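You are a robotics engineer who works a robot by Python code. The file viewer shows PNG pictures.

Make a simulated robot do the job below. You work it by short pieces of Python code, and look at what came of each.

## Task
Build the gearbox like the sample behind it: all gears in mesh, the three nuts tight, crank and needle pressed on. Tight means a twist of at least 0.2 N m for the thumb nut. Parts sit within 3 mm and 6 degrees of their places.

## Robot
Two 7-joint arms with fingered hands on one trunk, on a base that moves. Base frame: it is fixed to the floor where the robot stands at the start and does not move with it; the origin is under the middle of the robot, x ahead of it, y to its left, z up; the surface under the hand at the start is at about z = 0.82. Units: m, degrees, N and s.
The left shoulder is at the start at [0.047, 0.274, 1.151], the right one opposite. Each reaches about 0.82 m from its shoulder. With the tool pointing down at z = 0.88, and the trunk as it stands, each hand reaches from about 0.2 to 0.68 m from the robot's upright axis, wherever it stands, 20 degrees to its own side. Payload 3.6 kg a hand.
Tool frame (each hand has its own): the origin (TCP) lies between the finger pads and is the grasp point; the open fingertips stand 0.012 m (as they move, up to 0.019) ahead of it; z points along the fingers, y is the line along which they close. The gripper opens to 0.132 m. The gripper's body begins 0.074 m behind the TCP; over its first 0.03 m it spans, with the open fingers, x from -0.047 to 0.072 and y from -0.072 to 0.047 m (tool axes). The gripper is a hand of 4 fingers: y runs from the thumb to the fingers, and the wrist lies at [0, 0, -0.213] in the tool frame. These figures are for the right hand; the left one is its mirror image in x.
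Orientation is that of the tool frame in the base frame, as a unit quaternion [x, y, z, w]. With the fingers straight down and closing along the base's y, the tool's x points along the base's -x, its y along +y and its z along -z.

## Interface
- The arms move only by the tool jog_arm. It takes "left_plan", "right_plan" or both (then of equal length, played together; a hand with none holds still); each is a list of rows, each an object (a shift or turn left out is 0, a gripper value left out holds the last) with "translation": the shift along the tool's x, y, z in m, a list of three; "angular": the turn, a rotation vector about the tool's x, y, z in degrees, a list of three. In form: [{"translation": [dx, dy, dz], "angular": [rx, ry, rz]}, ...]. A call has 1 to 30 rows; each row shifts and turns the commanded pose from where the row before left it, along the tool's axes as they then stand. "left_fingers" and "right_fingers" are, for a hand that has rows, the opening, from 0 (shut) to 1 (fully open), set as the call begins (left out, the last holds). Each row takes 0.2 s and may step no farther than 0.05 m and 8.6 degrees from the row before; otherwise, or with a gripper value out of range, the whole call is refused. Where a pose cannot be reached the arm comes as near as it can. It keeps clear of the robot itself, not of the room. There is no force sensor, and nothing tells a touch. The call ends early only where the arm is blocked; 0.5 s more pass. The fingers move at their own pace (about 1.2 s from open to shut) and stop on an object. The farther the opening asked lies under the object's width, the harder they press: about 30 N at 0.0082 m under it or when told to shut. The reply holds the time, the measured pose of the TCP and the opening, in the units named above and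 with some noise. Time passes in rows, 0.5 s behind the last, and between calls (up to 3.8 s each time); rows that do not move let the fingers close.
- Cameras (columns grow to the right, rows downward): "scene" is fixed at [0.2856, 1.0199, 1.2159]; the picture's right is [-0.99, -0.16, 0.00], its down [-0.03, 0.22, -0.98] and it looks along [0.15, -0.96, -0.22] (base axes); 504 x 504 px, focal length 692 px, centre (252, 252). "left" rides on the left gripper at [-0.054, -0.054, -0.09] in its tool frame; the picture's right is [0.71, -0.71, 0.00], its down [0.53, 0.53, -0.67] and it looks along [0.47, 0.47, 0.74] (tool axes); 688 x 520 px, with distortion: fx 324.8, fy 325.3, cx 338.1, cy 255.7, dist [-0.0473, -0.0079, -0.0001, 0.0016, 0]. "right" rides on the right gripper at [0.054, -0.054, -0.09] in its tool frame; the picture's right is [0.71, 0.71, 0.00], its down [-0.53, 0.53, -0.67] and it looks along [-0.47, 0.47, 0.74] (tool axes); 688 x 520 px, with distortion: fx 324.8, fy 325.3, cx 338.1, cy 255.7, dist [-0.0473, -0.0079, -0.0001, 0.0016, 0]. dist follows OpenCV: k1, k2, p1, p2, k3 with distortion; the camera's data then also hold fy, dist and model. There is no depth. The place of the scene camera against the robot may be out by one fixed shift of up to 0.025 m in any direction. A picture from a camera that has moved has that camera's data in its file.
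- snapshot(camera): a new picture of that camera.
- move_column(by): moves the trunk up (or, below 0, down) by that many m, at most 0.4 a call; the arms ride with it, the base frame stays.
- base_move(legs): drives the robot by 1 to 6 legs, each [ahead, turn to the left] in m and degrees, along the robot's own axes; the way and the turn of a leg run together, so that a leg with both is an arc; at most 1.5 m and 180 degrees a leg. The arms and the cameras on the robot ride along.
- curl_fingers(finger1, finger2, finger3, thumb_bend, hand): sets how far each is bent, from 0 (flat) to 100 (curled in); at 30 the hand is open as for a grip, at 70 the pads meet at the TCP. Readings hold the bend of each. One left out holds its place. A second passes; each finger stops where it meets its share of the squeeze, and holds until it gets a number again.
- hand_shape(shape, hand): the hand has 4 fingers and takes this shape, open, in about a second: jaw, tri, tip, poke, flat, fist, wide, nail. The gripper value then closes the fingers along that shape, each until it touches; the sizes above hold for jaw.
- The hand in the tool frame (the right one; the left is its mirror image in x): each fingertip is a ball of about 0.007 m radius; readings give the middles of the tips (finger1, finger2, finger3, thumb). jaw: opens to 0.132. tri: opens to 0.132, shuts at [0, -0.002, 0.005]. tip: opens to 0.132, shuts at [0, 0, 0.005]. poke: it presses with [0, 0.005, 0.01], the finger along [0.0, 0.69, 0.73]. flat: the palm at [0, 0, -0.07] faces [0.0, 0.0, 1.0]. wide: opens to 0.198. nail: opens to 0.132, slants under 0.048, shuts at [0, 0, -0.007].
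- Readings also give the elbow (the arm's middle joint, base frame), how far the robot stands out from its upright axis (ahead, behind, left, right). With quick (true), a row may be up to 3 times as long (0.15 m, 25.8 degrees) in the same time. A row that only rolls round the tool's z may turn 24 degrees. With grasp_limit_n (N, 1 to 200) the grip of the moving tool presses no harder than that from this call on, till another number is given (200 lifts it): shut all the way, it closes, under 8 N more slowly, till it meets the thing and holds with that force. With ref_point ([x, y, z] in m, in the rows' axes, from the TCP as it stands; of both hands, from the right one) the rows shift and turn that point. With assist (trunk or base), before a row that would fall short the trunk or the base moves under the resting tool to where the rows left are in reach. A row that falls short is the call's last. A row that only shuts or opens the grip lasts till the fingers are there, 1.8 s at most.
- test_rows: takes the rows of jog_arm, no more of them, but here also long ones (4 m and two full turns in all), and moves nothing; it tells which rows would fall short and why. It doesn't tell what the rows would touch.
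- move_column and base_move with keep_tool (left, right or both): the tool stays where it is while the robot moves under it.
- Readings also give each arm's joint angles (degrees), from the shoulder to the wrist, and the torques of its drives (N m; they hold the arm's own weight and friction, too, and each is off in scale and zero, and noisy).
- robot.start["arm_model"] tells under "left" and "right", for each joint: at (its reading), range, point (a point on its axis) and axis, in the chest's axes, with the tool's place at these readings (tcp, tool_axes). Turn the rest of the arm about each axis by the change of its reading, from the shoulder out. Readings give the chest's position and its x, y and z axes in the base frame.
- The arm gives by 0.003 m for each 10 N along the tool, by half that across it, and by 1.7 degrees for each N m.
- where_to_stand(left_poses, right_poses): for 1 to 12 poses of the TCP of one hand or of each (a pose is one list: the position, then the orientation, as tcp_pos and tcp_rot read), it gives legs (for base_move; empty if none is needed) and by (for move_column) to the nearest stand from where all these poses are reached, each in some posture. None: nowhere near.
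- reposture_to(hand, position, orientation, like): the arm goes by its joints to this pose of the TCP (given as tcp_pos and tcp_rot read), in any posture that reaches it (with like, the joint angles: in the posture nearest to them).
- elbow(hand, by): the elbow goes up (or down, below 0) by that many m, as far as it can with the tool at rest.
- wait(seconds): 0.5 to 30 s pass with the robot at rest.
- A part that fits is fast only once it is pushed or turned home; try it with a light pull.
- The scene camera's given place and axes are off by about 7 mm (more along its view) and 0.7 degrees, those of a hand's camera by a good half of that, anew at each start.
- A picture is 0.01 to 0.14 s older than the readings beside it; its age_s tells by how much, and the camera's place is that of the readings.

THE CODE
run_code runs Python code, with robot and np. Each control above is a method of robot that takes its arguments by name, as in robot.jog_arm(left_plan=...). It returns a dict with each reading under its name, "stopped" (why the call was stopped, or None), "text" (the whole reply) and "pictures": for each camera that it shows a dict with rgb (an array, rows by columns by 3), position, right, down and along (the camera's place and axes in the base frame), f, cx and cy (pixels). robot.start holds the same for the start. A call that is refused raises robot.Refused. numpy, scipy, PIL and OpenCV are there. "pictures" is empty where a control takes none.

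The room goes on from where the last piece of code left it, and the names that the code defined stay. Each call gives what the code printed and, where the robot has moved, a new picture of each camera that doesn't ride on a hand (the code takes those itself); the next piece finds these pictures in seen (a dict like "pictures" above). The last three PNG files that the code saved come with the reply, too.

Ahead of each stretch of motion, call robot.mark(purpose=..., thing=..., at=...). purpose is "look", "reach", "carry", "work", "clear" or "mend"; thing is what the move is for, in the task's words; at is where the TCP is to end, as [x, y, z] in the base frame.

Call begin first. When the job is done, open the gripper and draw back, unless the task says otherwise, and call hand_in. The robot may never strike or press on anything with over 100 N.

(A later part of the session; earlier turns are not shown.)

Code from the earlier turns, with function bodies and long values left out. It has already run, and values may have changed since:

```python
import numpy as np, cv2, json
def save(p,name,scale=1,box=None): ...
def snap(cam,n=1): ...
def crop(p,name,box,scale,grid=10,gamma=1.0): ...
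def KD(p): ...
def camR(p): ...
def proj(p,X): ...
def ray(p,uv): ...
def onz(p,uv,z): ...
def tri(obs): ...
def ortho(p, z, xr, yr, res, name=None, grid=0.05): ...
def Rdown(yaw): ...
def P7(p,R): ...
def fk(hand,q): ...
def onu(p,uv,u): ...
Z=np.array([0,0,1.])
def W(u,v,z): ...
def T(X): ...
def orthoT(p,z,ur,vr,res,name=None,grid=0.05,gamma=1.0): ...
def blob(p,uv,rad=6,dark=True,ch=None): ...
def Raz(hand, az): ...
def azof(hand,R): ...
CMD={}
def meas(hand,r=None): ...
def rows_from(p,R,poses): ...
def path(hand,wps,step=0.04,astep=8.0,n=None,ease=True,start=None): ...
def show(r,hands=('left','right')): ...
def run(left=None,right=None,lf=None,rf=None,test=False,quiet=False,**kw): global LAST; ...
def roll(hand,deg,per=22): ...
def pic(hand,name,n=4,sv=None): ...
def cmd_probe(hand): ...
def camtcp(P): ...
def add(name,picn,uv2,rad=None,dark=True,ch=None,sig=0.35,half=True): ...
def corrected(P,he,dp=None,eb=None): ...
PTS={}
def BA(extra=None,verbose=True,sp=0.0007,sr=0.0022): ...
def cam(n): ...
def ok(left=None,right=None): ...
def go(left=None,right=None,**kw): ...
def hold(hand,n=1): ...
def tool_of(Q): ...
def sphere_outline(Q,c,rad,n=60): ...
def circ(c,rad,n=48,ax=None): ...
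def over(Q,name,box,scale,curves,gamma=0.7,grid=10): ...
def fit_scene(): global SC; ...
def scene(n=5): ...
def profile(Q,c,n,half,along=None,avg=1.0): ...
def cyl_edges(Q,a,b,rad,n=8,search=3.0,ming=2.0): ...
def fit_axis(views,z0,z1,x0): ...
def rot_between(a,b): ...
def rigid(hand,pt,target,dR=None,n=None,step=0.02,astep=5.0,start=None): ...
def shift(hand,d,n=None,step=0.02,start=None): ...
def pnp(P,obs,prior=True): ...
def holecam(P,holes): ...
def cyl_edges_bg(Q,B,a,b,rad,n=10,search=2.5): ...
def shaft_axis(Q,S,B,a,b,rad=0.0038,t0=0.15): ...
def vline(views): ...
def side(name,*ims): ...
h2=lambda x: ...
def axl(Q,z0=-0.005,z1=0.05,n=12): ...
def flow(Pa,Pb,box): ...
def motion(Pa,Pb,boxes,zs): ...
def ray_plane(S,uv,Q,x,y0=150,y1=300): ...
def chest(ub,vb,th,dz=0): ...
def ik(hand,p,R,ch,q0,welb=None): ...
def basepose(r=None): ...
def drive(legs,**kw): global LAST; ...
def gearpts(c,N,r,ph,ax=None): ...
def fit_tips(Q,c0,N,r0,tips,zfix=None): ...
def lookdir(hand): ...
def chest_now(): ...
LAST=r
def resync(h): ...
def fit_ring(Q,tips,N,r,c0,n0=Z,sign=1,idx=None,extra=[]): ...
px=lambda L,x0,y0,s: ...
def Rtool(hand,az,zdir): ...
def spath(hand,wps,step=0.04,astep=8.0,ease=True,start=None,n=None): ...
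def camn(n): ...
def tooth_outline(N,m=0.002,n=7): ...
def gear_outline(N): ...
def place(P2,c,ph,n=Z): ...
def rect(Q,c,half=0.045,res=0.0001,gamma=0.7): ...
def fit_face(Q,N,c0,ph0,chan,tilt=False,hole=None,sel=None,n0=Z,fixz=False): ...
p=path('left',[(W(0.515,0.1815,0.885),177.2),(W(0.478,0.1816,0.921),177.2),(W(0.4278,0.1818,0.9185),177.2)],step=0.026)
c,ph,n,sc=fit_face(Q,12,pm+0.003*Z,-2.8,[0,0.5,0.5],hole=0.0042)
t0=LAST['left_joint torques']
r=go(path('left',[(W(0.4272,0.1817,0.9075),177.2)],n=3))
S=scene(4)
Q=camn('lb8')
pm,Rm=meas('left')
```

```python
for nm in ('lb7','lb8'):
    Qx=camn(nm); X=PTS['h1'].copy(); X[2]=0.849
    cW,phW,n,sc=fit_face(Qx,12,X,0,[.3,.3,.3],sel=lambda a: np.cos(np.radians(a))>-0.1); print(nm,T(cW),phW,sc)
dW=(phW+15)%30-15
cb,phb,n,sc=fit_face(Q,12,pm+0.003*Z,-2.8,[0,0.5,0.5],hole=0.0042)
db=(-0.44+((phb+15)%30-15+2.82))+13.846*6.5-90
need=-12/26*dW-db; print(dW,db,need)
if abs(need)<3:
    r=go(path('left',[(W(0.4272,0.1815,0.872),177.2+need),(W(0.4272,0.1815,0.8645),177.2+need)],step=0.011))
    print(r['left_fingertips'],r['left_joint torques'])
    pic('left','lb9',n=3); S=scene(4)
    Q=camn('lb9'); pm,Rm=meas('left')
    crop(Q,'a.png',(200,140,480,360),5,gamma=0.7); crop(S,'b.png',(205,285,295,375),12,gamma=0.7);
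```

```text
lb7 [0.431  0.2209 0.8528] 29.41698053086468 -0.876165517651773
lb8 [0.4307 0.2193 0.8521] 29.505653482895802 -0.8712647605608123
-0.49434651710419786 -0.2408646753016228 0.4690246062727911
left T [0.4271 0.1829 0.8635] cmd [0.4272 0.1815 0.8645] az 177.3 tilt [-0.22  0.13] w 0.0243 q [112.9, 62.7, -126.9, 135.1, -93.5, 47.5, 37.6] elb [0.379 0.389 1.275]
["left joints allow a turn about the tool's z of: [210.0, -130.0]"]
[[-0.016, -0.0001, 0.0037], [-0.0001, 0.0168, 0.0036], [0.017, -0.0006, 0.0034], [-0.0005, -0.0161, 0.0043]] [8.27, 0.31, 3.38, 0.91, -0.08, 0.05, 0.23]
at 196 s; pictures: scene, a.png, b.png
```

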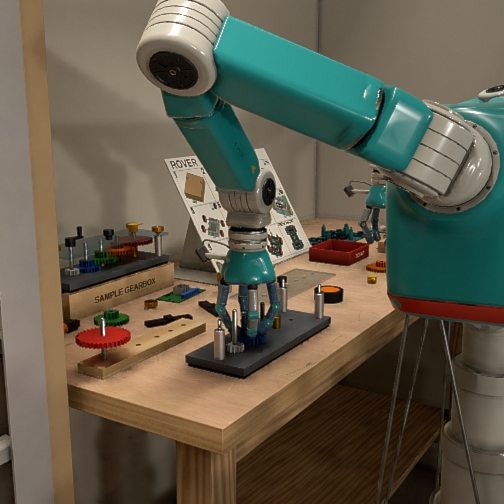

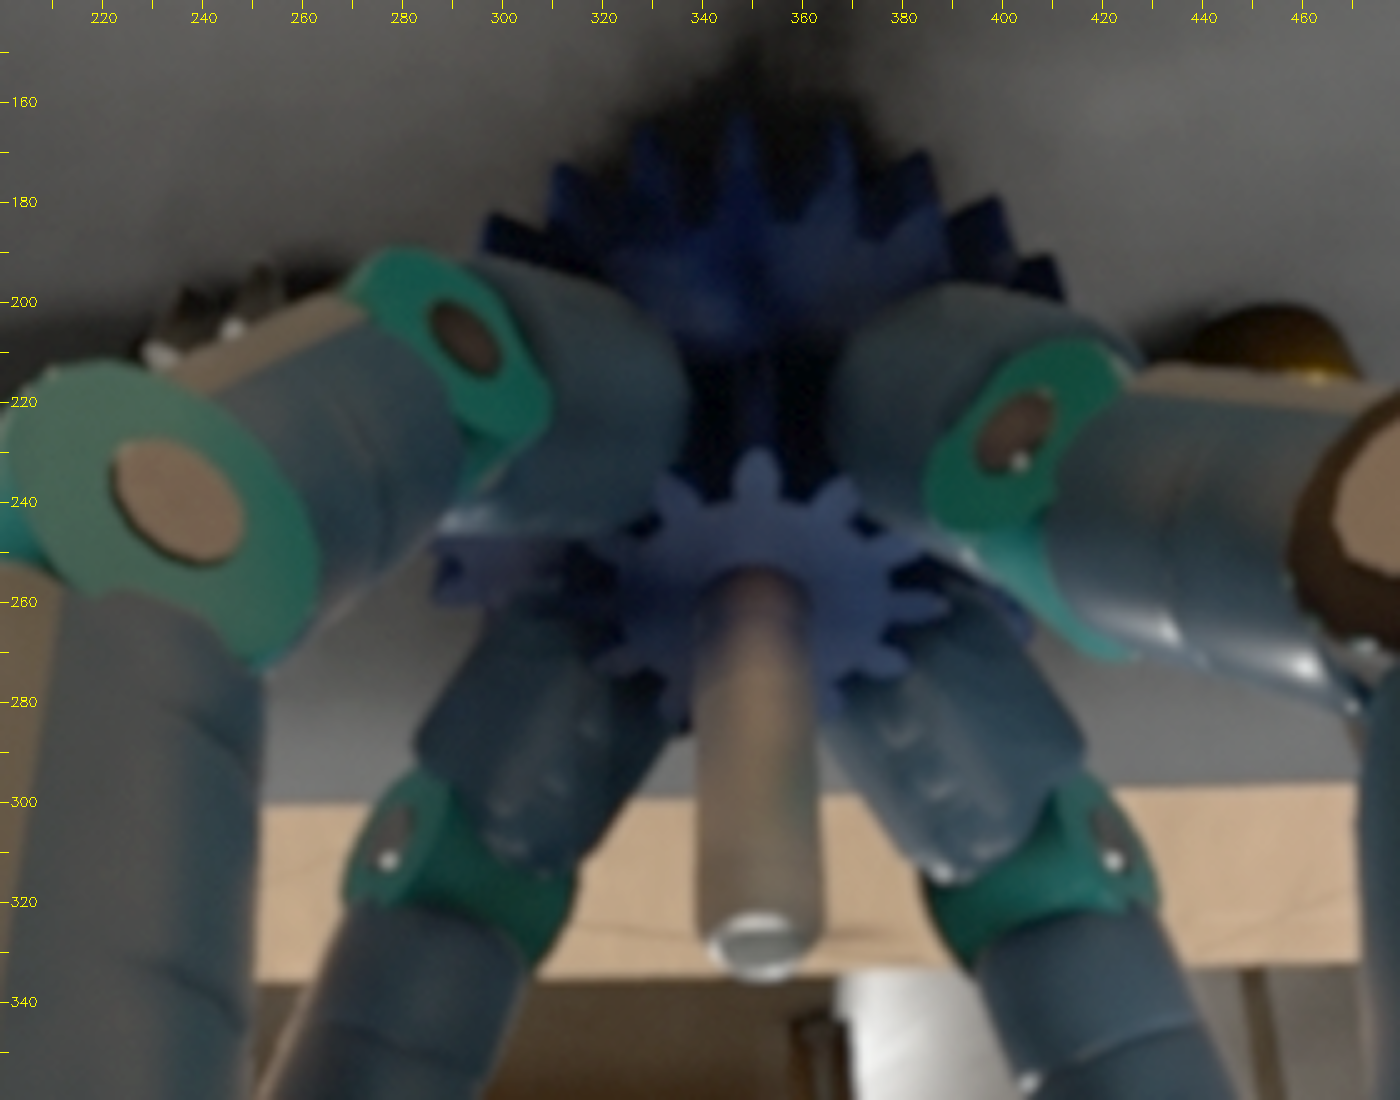

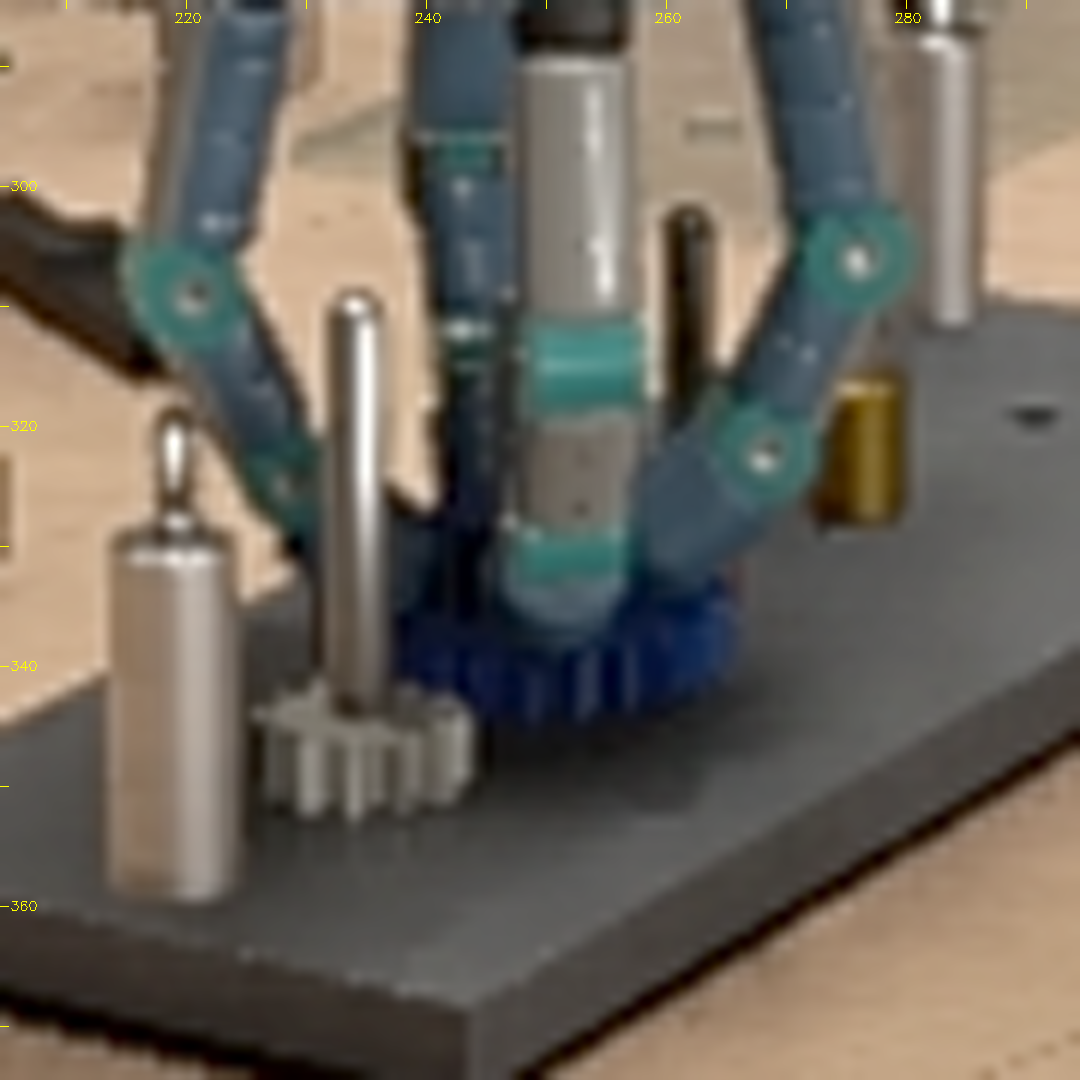

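```python
az=azof('left',CMD['left'][1])
r=go(path('left',[(W(0.4272,0.1815,0.8592),az)],n=2)); print(r['left_joint torques'])
p=hold('left',1)+path('left',[(W(0.4272,0.1815,0.925),az)],step=0.025)
p2=path('left',[(W(0.4275,0.1815,0.905),az),(W(0.47,0.18,0.94),az-10),(W(0.68,0.174,0.925),115),(W(0.724,0.1725,0.888),110)],step=0.04)
print(len(p2)); run(hold('left',1)+p2,test=True);
pic('left','lb10',n=3); Q=camn('lb10'); crop(Q,'a.png',(200,140,480,360),5,gamma=0.7);
```

```text
left T [0.4279 0.1812 0.8583] cmd [0.4272 0.1815 0.8592] az 177.3 tilt [-0.22  0.13] w 0.0243 q [112.1, 62.3, -127.1, 134.7, -94.5, 47.2, 38.1] elb [0.382 0.387 1.272]
["left joints allow a turn about the tool's z of: [210.0, -130.0]"]
[8.61, 1.14, 3.28, 0.68, -0.04, 0.17, 0.17]
12
every row is in reach
left fingertips at the last pose, as now bent (base frame): [[0.746, -0.132, 0.883], [0.747, -0.109, 0.883], [0.723, -0.107, 0.883], [0.723, -0.131, 0.883]]
at 197 s; pictures: scene, a.png
```

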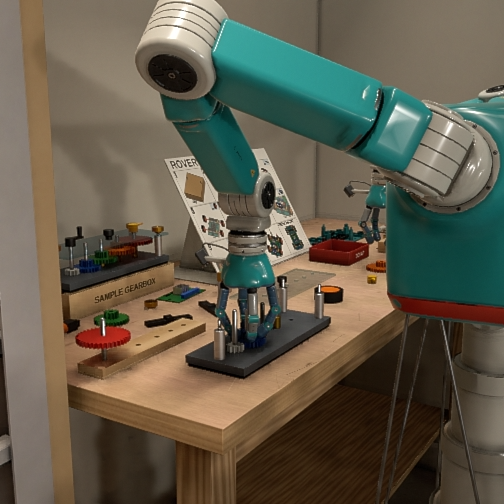

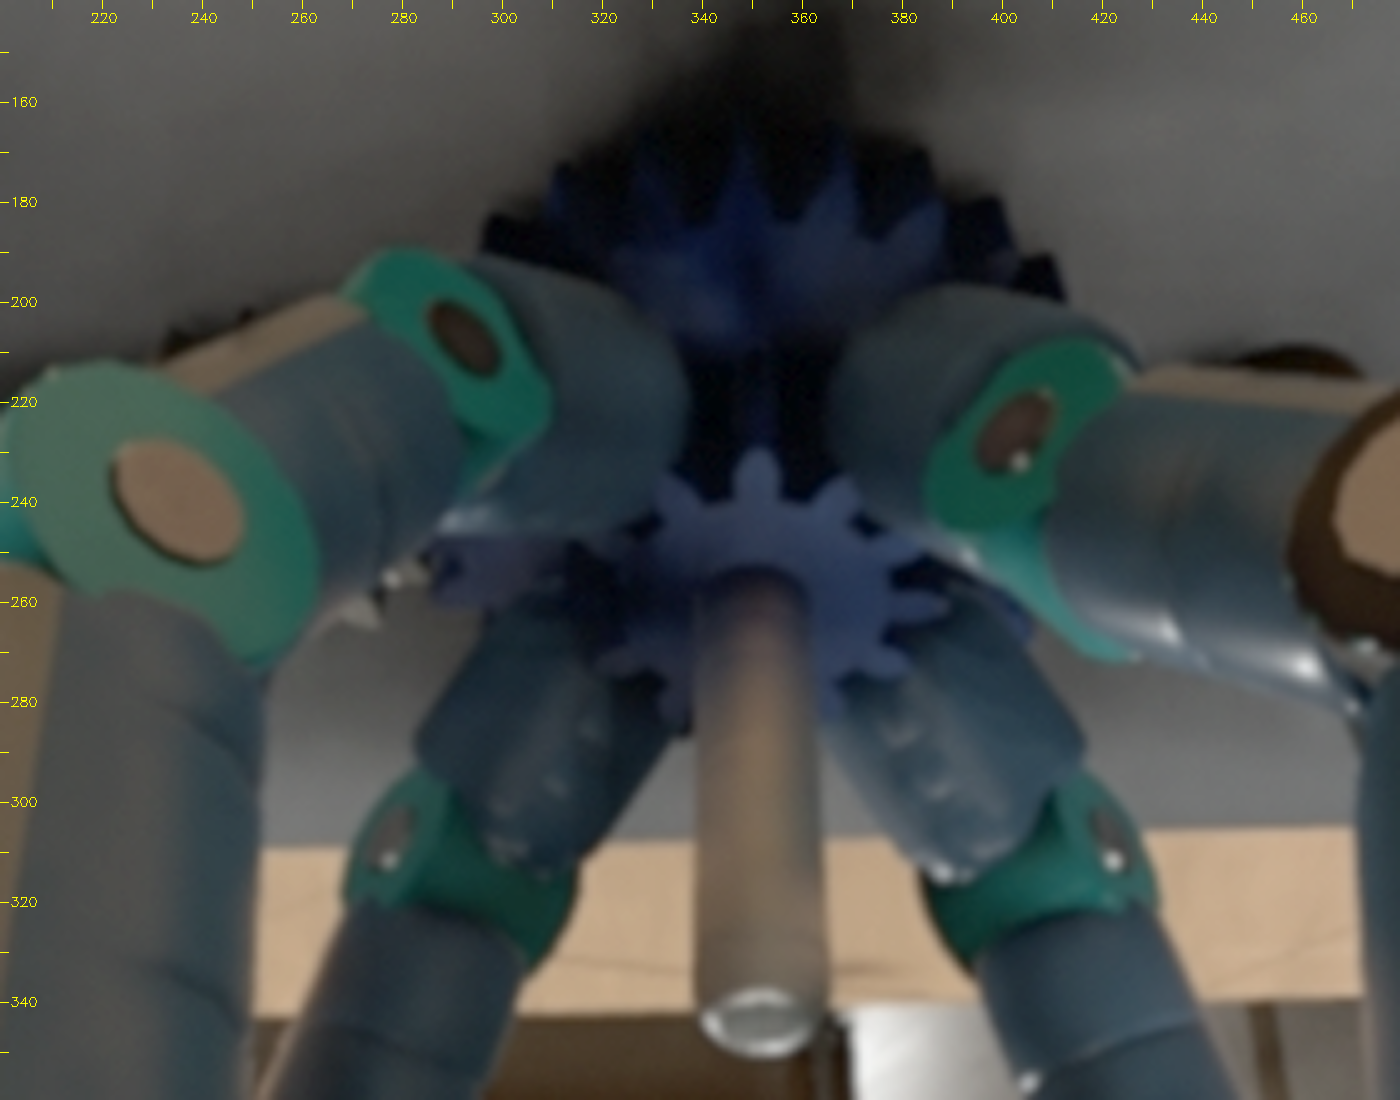

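```python
robot.mark(purpose='clear',thing='blue gear',at=W(0.4275,0.1815,0.925).tolist())
p2=path('left',[(W(0.4275,0.1815,0.913),az),(W(0.47,0.18,0.942),az-10),(W(0.68,0.174,0.925),115),(W(0.724,0.1725,0.885),110)],step=0.04)
r=go(hold('left',1)+p2[:3],lf=0.040/0.132)
pic('left','lb11',n=3,sv='l.png'); S=scene(4); crop(S,'b.png',(205,285,295,375),12,gamma=0.7);
robot.mark(purpose='reach',thing='green gear',at=W(0.724,0.1725,0.841).tolist())
r=go(p2[3:])
pic('left','lg1',sv='l2.png')
```

```text
left T [0.4641 0.1815 0.9389] cmd [0.4623 0.1803 0.9408] az 169.7 tilt [ 0.05 -0.1 ] w 0.04 q [120.1, 68.3, -120.0, 128.9, -75.0, 57.1, 14.1] elb [0.349 0.401 1.306]
["left joints allow a turn about the tool's z of: [190.0, -170.0]"]
left T [0.7236 0.1727 0.8837] cmd [0.724  0.1725 0.885 ] az 110.2 tilt [-0.11  0.  ] w 0.04 q [94.5, 34.3, -104.3, 47.9, -63.6, 73.3, -88.6] elb [0.465 0.274 1.167]
["left joints allow a turn about the tool's z of: [80.0, -270.0]"]
at 201 s; pictures: scene, l.png, b.png, l2.png
```

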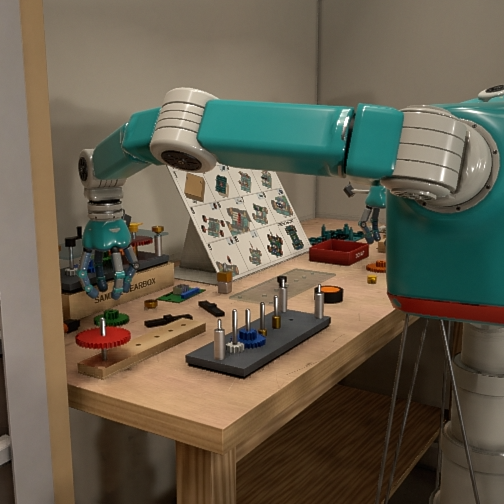

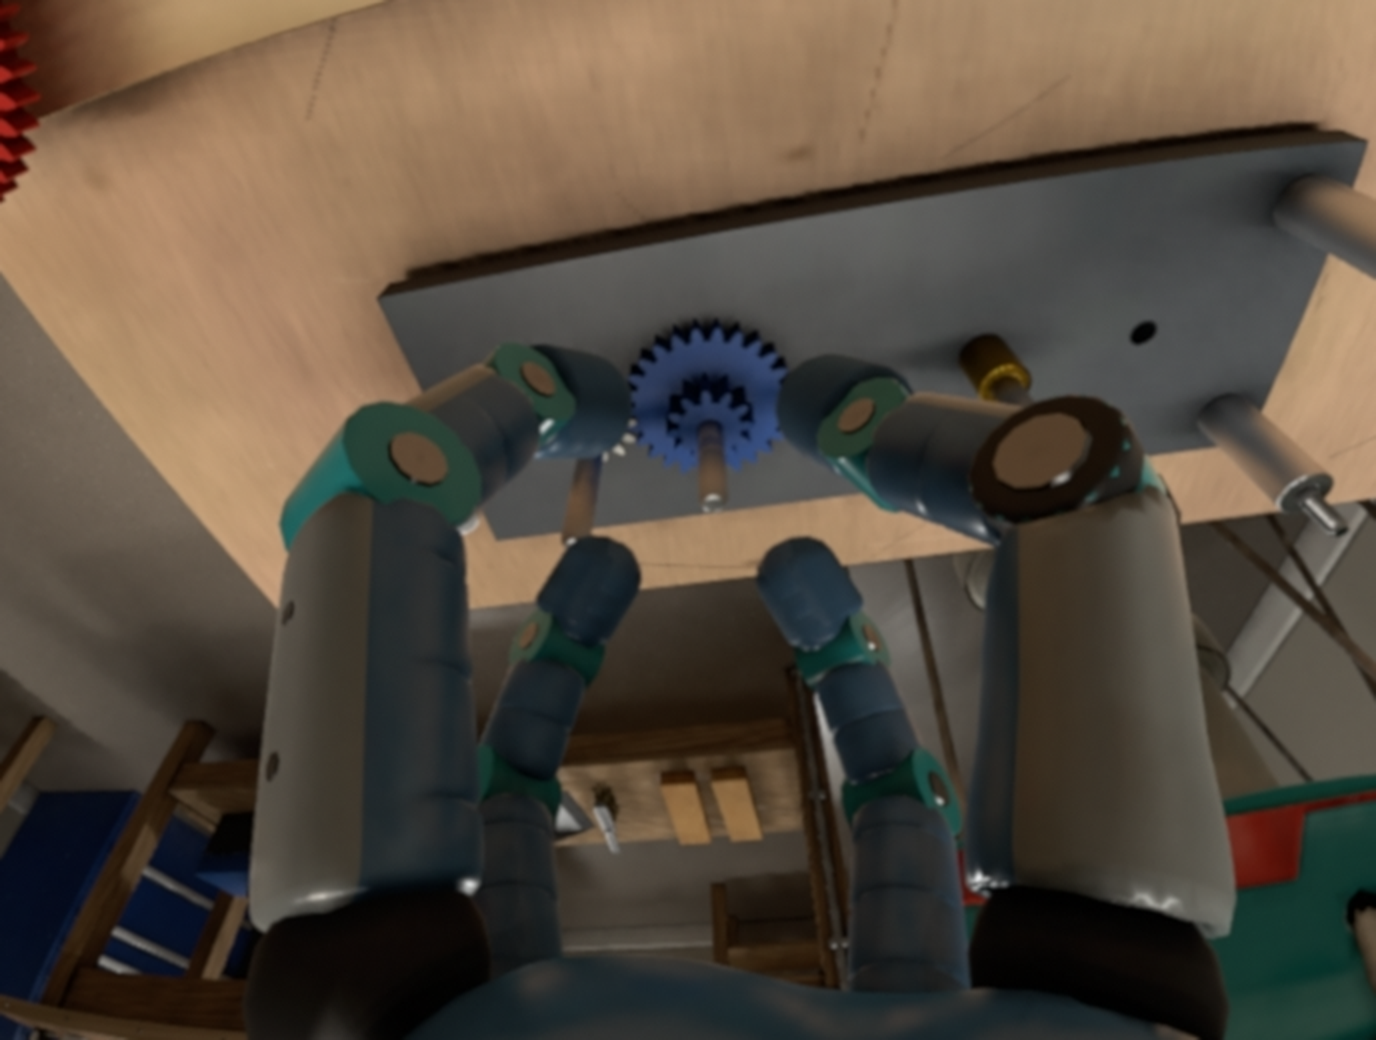

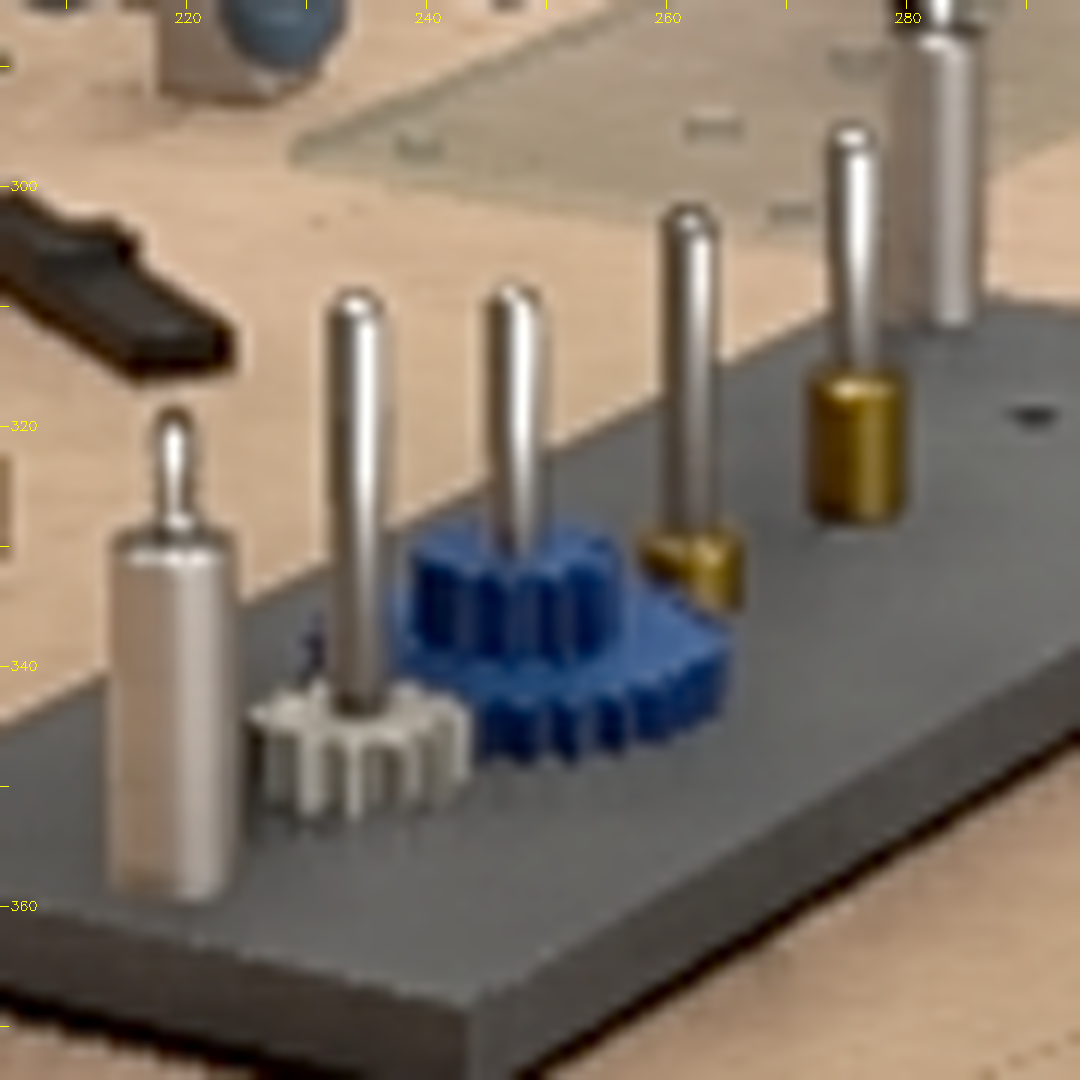

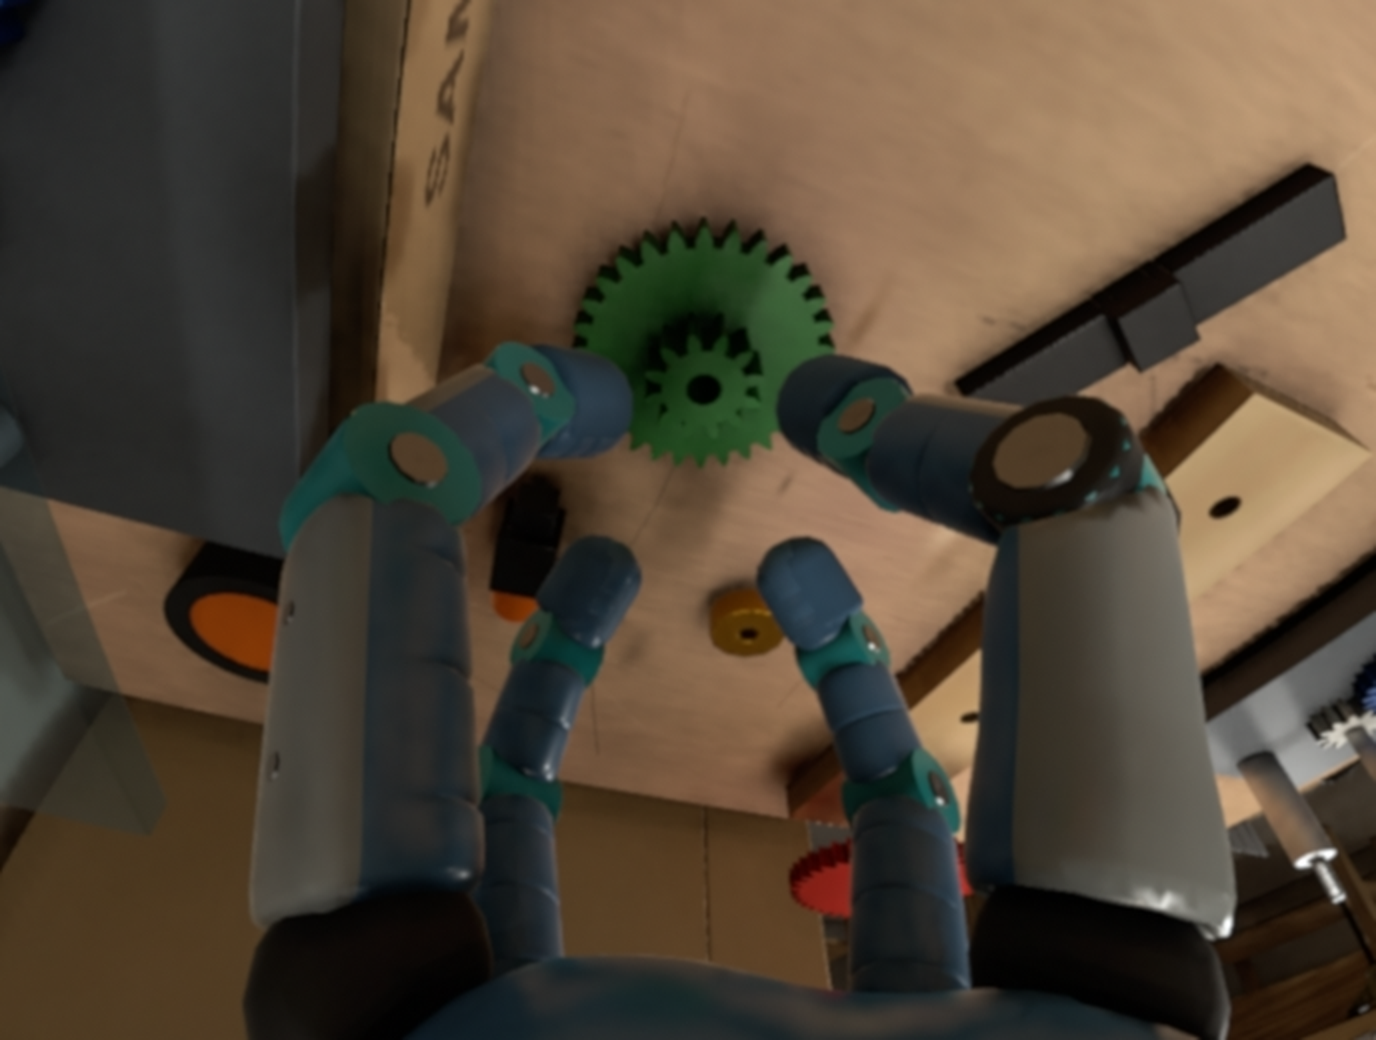

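```python
Qb=camn('lb11'); X=PTS['h2'].copy(); X[2]=0.861
cB,phB,n,sc=fit_face(Qb,12,X,-2.5,[0,0.5,0.5],sel=lambda a: np.cos(np.radians(a))>-0.3); print('blue pinion',T(cB),phB,sc)
over(Qb,'b.png',(300,150,410,270),9,[place(gear_outline(12)[0],cB,phB)])
Q=camn('lg1'); c0=onz(Q,(351.5,194),0.842); print(T(c0))
cam_az=110
cg,phg,n,sc=fit_face(Q,12,c0,0,[0,1,0],hole=0.0042); print('pinion',T(cg),phg,sc)
cgw,phgw,n,sc=fit_face(Q,30,cg-0.012*Z,0,[-1,1,0],sel=lambda a: abs(np.cos(np.radians(a-110)))>0.35); print('wheel',T(cgw),phgw,sc)
over(Q,'a.png',(275,95,430,245),8,[place(gear_outline(12)[0],cg,phg),(place(gear_outline(30)[0],cgw,phgw),1)])
```

```text
blue pinion [0.4304 0.1819 0.8628] 27.378761206433296 -0.5817167569786744
[0.7235 0.1715 0.842 ]
pinion [0.7233 0.172  0.8414] 2.47831581728618 -0.5492806138352093
wheel [0.7238 0.1707 0.8314] 2.635916488354981 -0.47318536548554446
at 201 s; pictures: b.png, a.png
```

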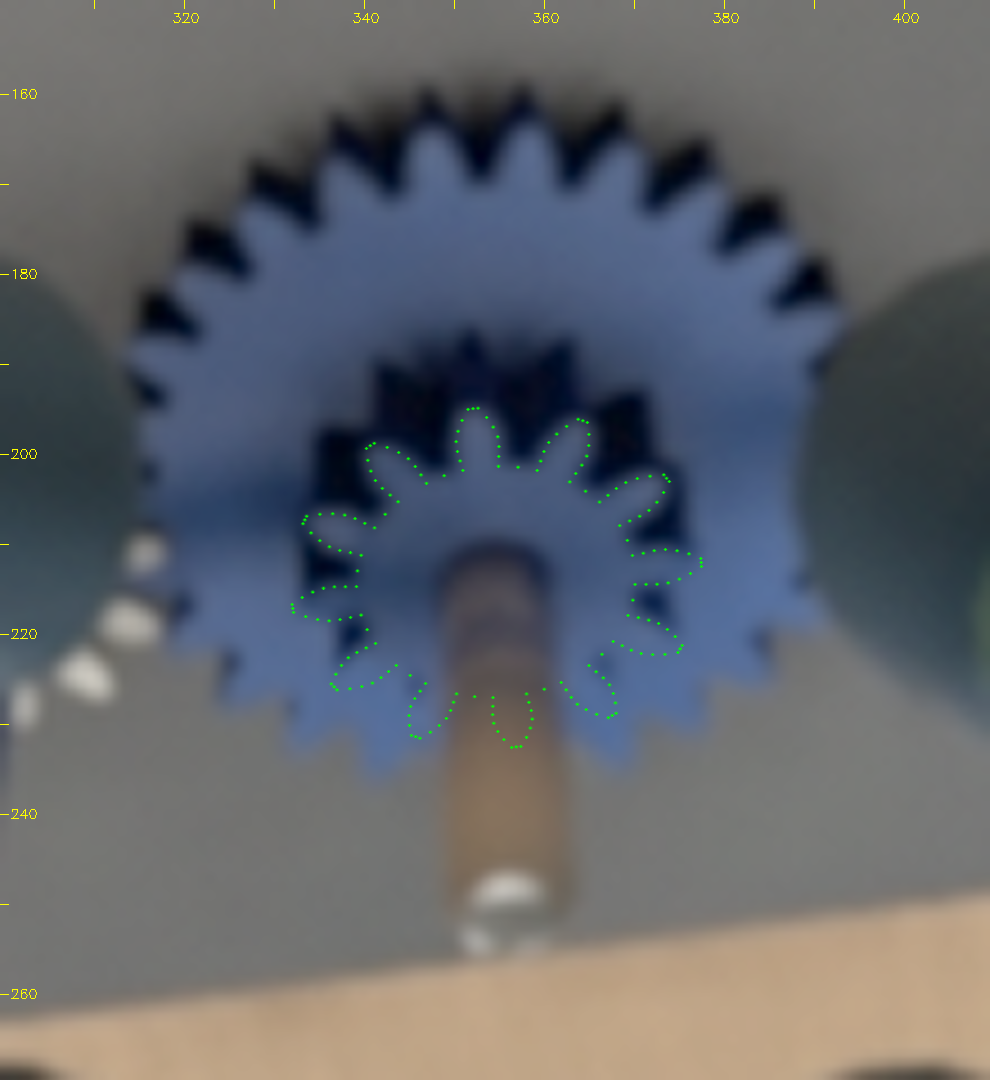

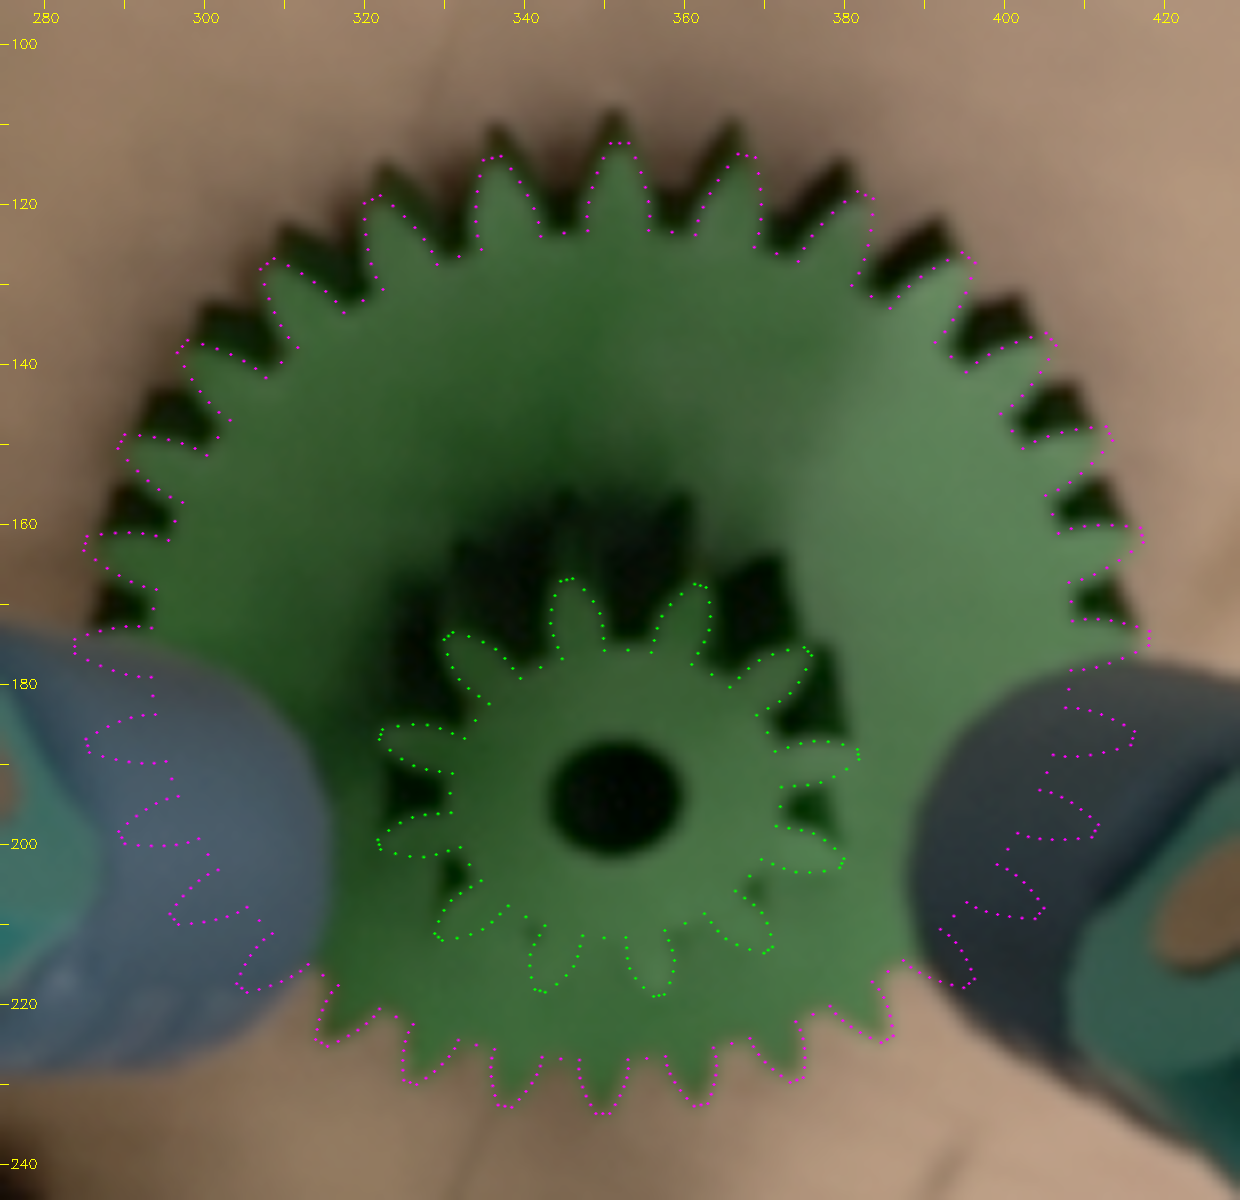

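```python
r=go(path('left',[(W(0.7224,0.1725,0.862),96),(W(0.7224,0.1725,0.8428),92.5)],step=0.014))
print(r['left_fingertips'],r['left_joint torques'])
pic('left','lg2'); Q=camn('lg2')
c,ph,n,sc=fit_face(Q,12,W(0.7233,0.172,0.8425),2.5,[0,1,0],hole=0.0042); print('pinion',T(c),ph,sc,proj(Q,c))
over(Q,'a.png',(250,160,450,340),6,[place(gear_outline(12)[0],c,ph)]);
```

```text
left T [0.7228 0.1729 0.8414] cmd [0.7224 0.1725 0.8428] az 92.0 tilt [ 0.11 -0.02] w 0.04 q [89.9, 32.2, -102.9, 46.0, -66.5, 70.4, -106.5] elb [0.465 0.273 1.139]
["left joints allow a turn about the tool's z of: [60.0, -290.0]"]
[[-0.0255, 0.0, 0.0049], [-0.0002, 0.0259, 0.0051], [0.0268, -0.0003, 0.0045], [-0.0001, -0.0274, 0.0051]] [12.74, 4.13, 3.4, -0.86, 0.17, 0.18, 0.12]
pinion [0.7239 0.1715 0.8434] 2.6997313945293526 -0.4887737583539881 [[350.383  257.5734]]
at 203 s; pictures: scene, a.png
```

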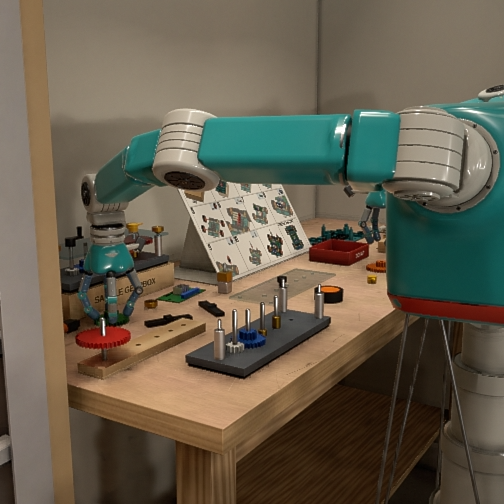

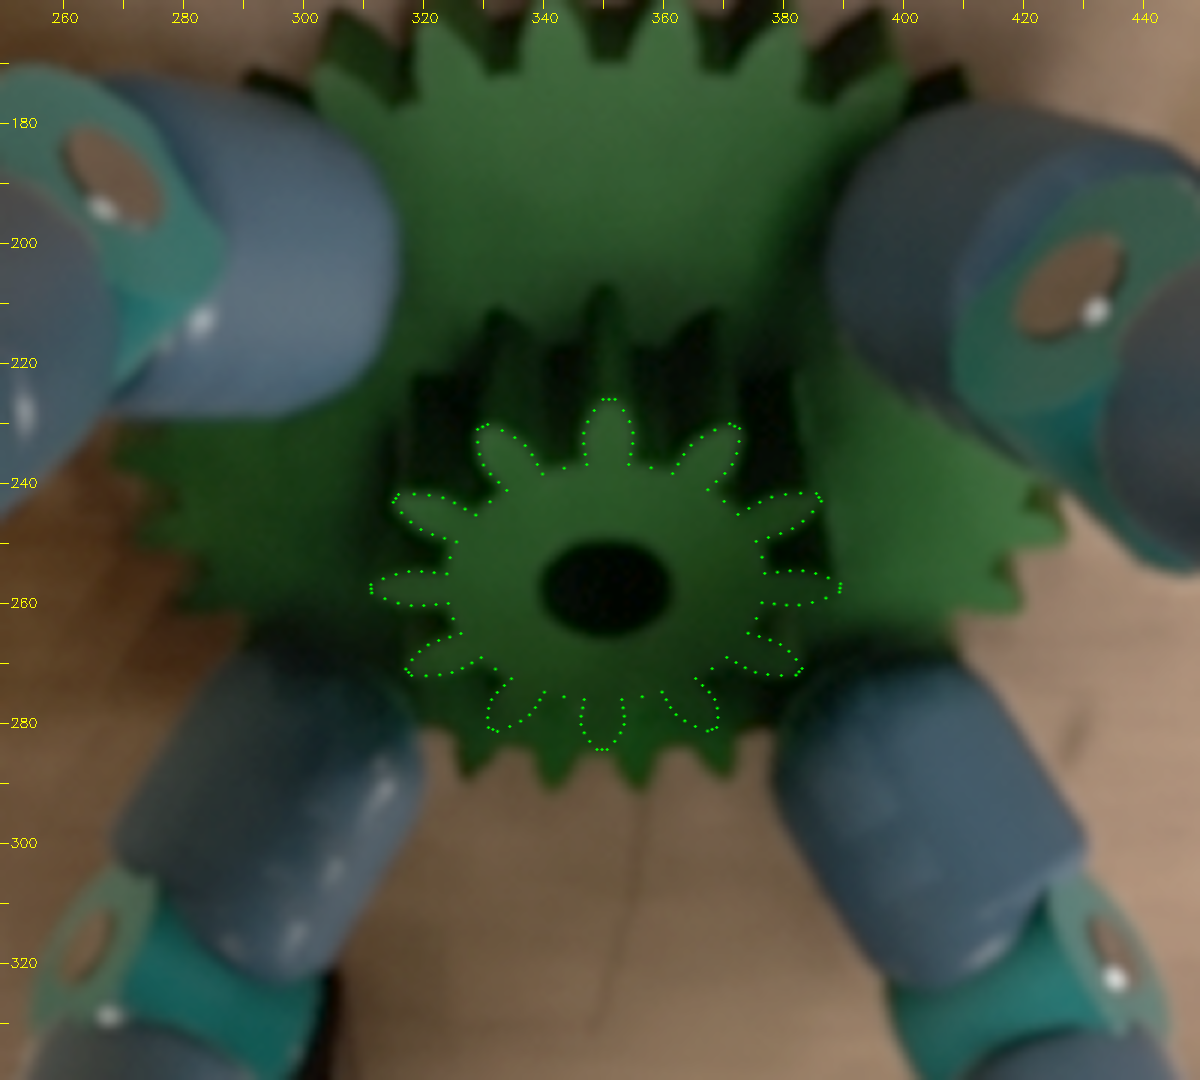

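```python
r=go(path('left',[(W(0.7224,0.1723,0.8403),92.5)],n=2),lf=0.0285/0.132)
print(r['left_fingertips'],r['left_joint torques'])
Q=pic('left','lg3',n=2); Q=camn('lg3')
c,ph,n,sc=fit_face(Q,12,W(0.7233,0.172,0.8425),2.5,[0,1,0],hole=0.0042); print('pinion',T(c),ph,sc,proj(Q,c))
if r['left_grip_width']>0.025 and T(meas('left')[0])[2]<0.8418:
    r=run(hold('left',1),lf=0.0212/0.132)
    print(r['left_fingertips'],r['left_joint torques'])
    pic('left','lg4'); Q=camn('lg4')
    c,ph,n,sc=fit_face(Q,12,W(0.7233,0.172,0.8425),2.5,[0,1,0],hole=0.0042); print('pinion',T(c),ph,sc,proj(Q,c))
over(Q,'a.png',(250,140,450,340),6,[place(gear_outline(12)[0],c,ph)]);
```

```text
left T [0.7229 0.1727 0.8387] cmd [0.7224 0.1723 0.8403] az 92.1 tilt [ 0.11 -0.02] w 0.0289 q [89.7, 31.9, -102.9, 45.3, -66.4, 70.4, -106.8] elb [0.461 0.271 1.139]
["left joints allow a turn about the tool's z of: [60.0, -290.0]"]
[[-0.0167, 0.0001, 0.0038], [-0.0004, 0.0173, 0.0038], [0.0168, -0.0001, 0.003], [0.0006, -0.0166, 0.0035]] [13.65, 4.88, 3.07, -0.95, 0.08, 0.12, 0.14]
pinion [0.723  0.1718 0.8424] 2.2489282885634796 -0.3344439529065036 [[350.7095 262.1815]]
left T [0.7227 0.1734 0.8393] cmd [0.7224 0.1723 0.8403] az 92.1 tilt [ 0.11 -0.02] w 0.0298 q [89.8, 32.1, -102.9, 45.8, -66.5, 70.4, -106.5] elb [0.461 0.273 1.14 ]
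["left joints allow a turn about the tool's z of: [60.0, -290.0]"]
[[-0.0154, 0.0, 0.0023], [0.0002, 0.0154, 0.0027], [0.016, -0.0001, 0.0023], [-0.0004, -0.0161, 0.0016]] [13.9, 4.34, 3.34, -1.14, 0.08, 0.12, 0.24]
pinion [0.7236 0.1738 0.8419] 1.6361909024238246 -0.29318626056432207 [[350.0418 264.1332]]
at 205 s; pictures: scene, a.png
```

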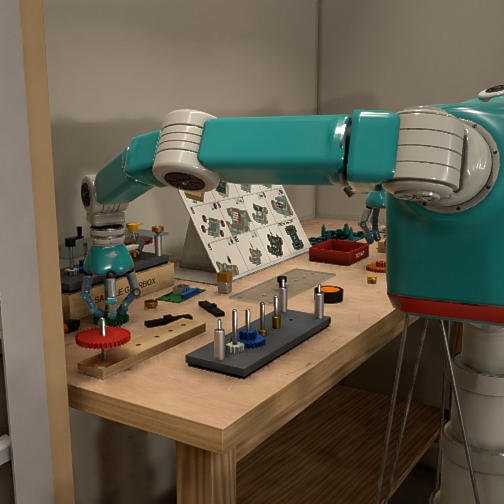

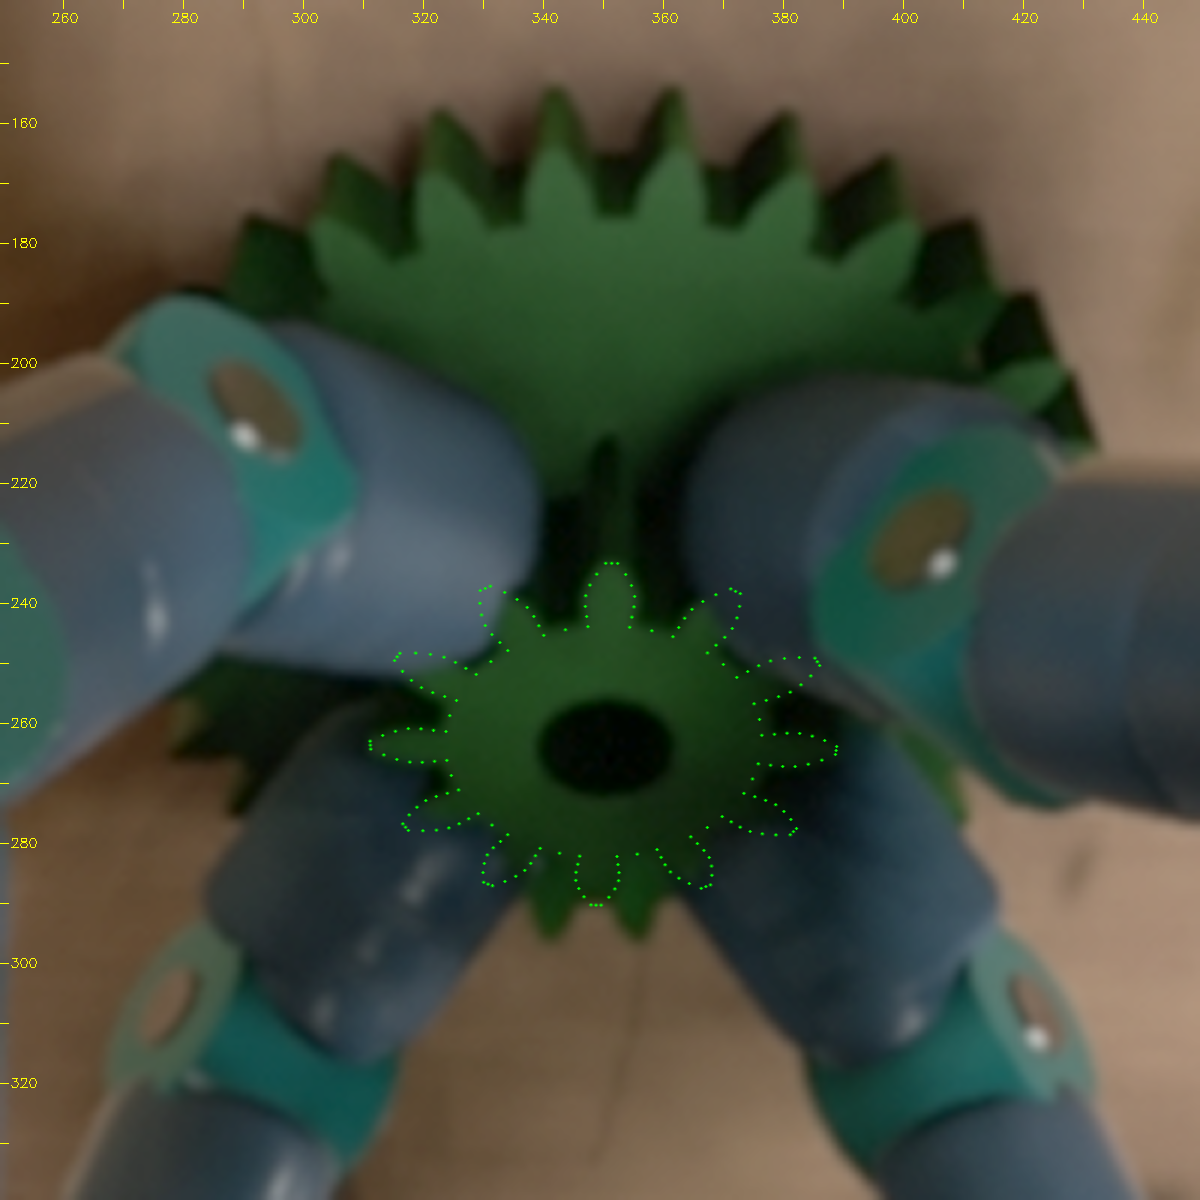

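```python
robot.mark(purpose='carry',thing='green gear',at=W(0.4271,0.1397,0.868).tolist())
p=path('left',[(W(0.715,0.171,0.875),95),(W(0.60,0.158,0.912),130),(W(0.48,0.1445,0.9225),167),(W(0.4271,0.1397,0.919),175.2)],step=0.032)
print(len(p)); assert ok(p)
r=run(p[:3]); print(r['left_fingertips'])
pic('left','lg5',n=2); Q=camn('lg5'); pm,Rm=meas('left')
c,ph,n,sc=fit_face(Q,12,pm+0.004*Z,2.5+azof('left',Rm)-92.1,[0,1,0],hole=0.0042); q=proj(Q,c)[0]; print(q,sc)
if abs(q[1]-263)<2.8:
    r=run(p[3:]); print(r['left_fingertips'],r['left_joint torques'])
    pic('left','lg6',n=3); Q=camn('lg6'); pm,Rm=meas('left'); S=scene(4)
    c,ph,n,sc=fit_face(Q,12,pm+0.004*Z,2.5+azof('left',Rm)-92.1,[0,1,0],hole=0.0042); print('pinion',T(c),ph,sc,proj(Q,c))
    crop(S,'b.png',(215,255,305,345),12,gamma=0.7);
over(Q,'a.png',(220,120,470,340),5,[place(gear_outline(12)[0],c,ph)]);
```

```text
13
left T [0.678  0.1659 0.8941] cmd [0.6796 0.1667 0.8959] az 105.8 tilt [ 0.11 -0.01] w 0.0298 q [98.7, 42.9, -106.4, 69.5, -66.2, 68.2, -81.0] elb [0.446 0.315 1.209]
["left joints allow a turn about the tool's z of: [90.0, -270.0]"]
[[-0.0154, 0.0, 0.0023], [0.0002, 0.0154, 0.0027], [0.016, -0.0001, 0.0023], [-0.0002, -0.0148, 0.0022]]
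[350.4179 264.2315] -0.2846913746360802
left T [0.4271 0.1394 0.9188] cmd [0.4271 0.1397 0.919 ] az 175.4 tilt [-0.1  -0.06] w 0.0295 q [122.5, 59.0, -122.6, 135.0, -79.5, 49.6, 34.3] elb [0.379 0.358 1.314]
["left joints allow a turn about the tool's z of: [210.0, -150.0]"]
[[-0.0149, -0.0006, 0.0016], [0.0002, 0.0154, 0.0027], [0.016, -0.0001, 0.0023], [-0.0002, -0.0148, 0.0022]] [8.09, 0.14, 3.62, -0.24, 0.09, 0.14, 0.15]
pinion [0.4286 0.1409 0.9222] 24.806750273555878 -0.5345776764703868 [[350.4079 263.9494]]
at 209 s; pictures: scene, b.png, a.png
```

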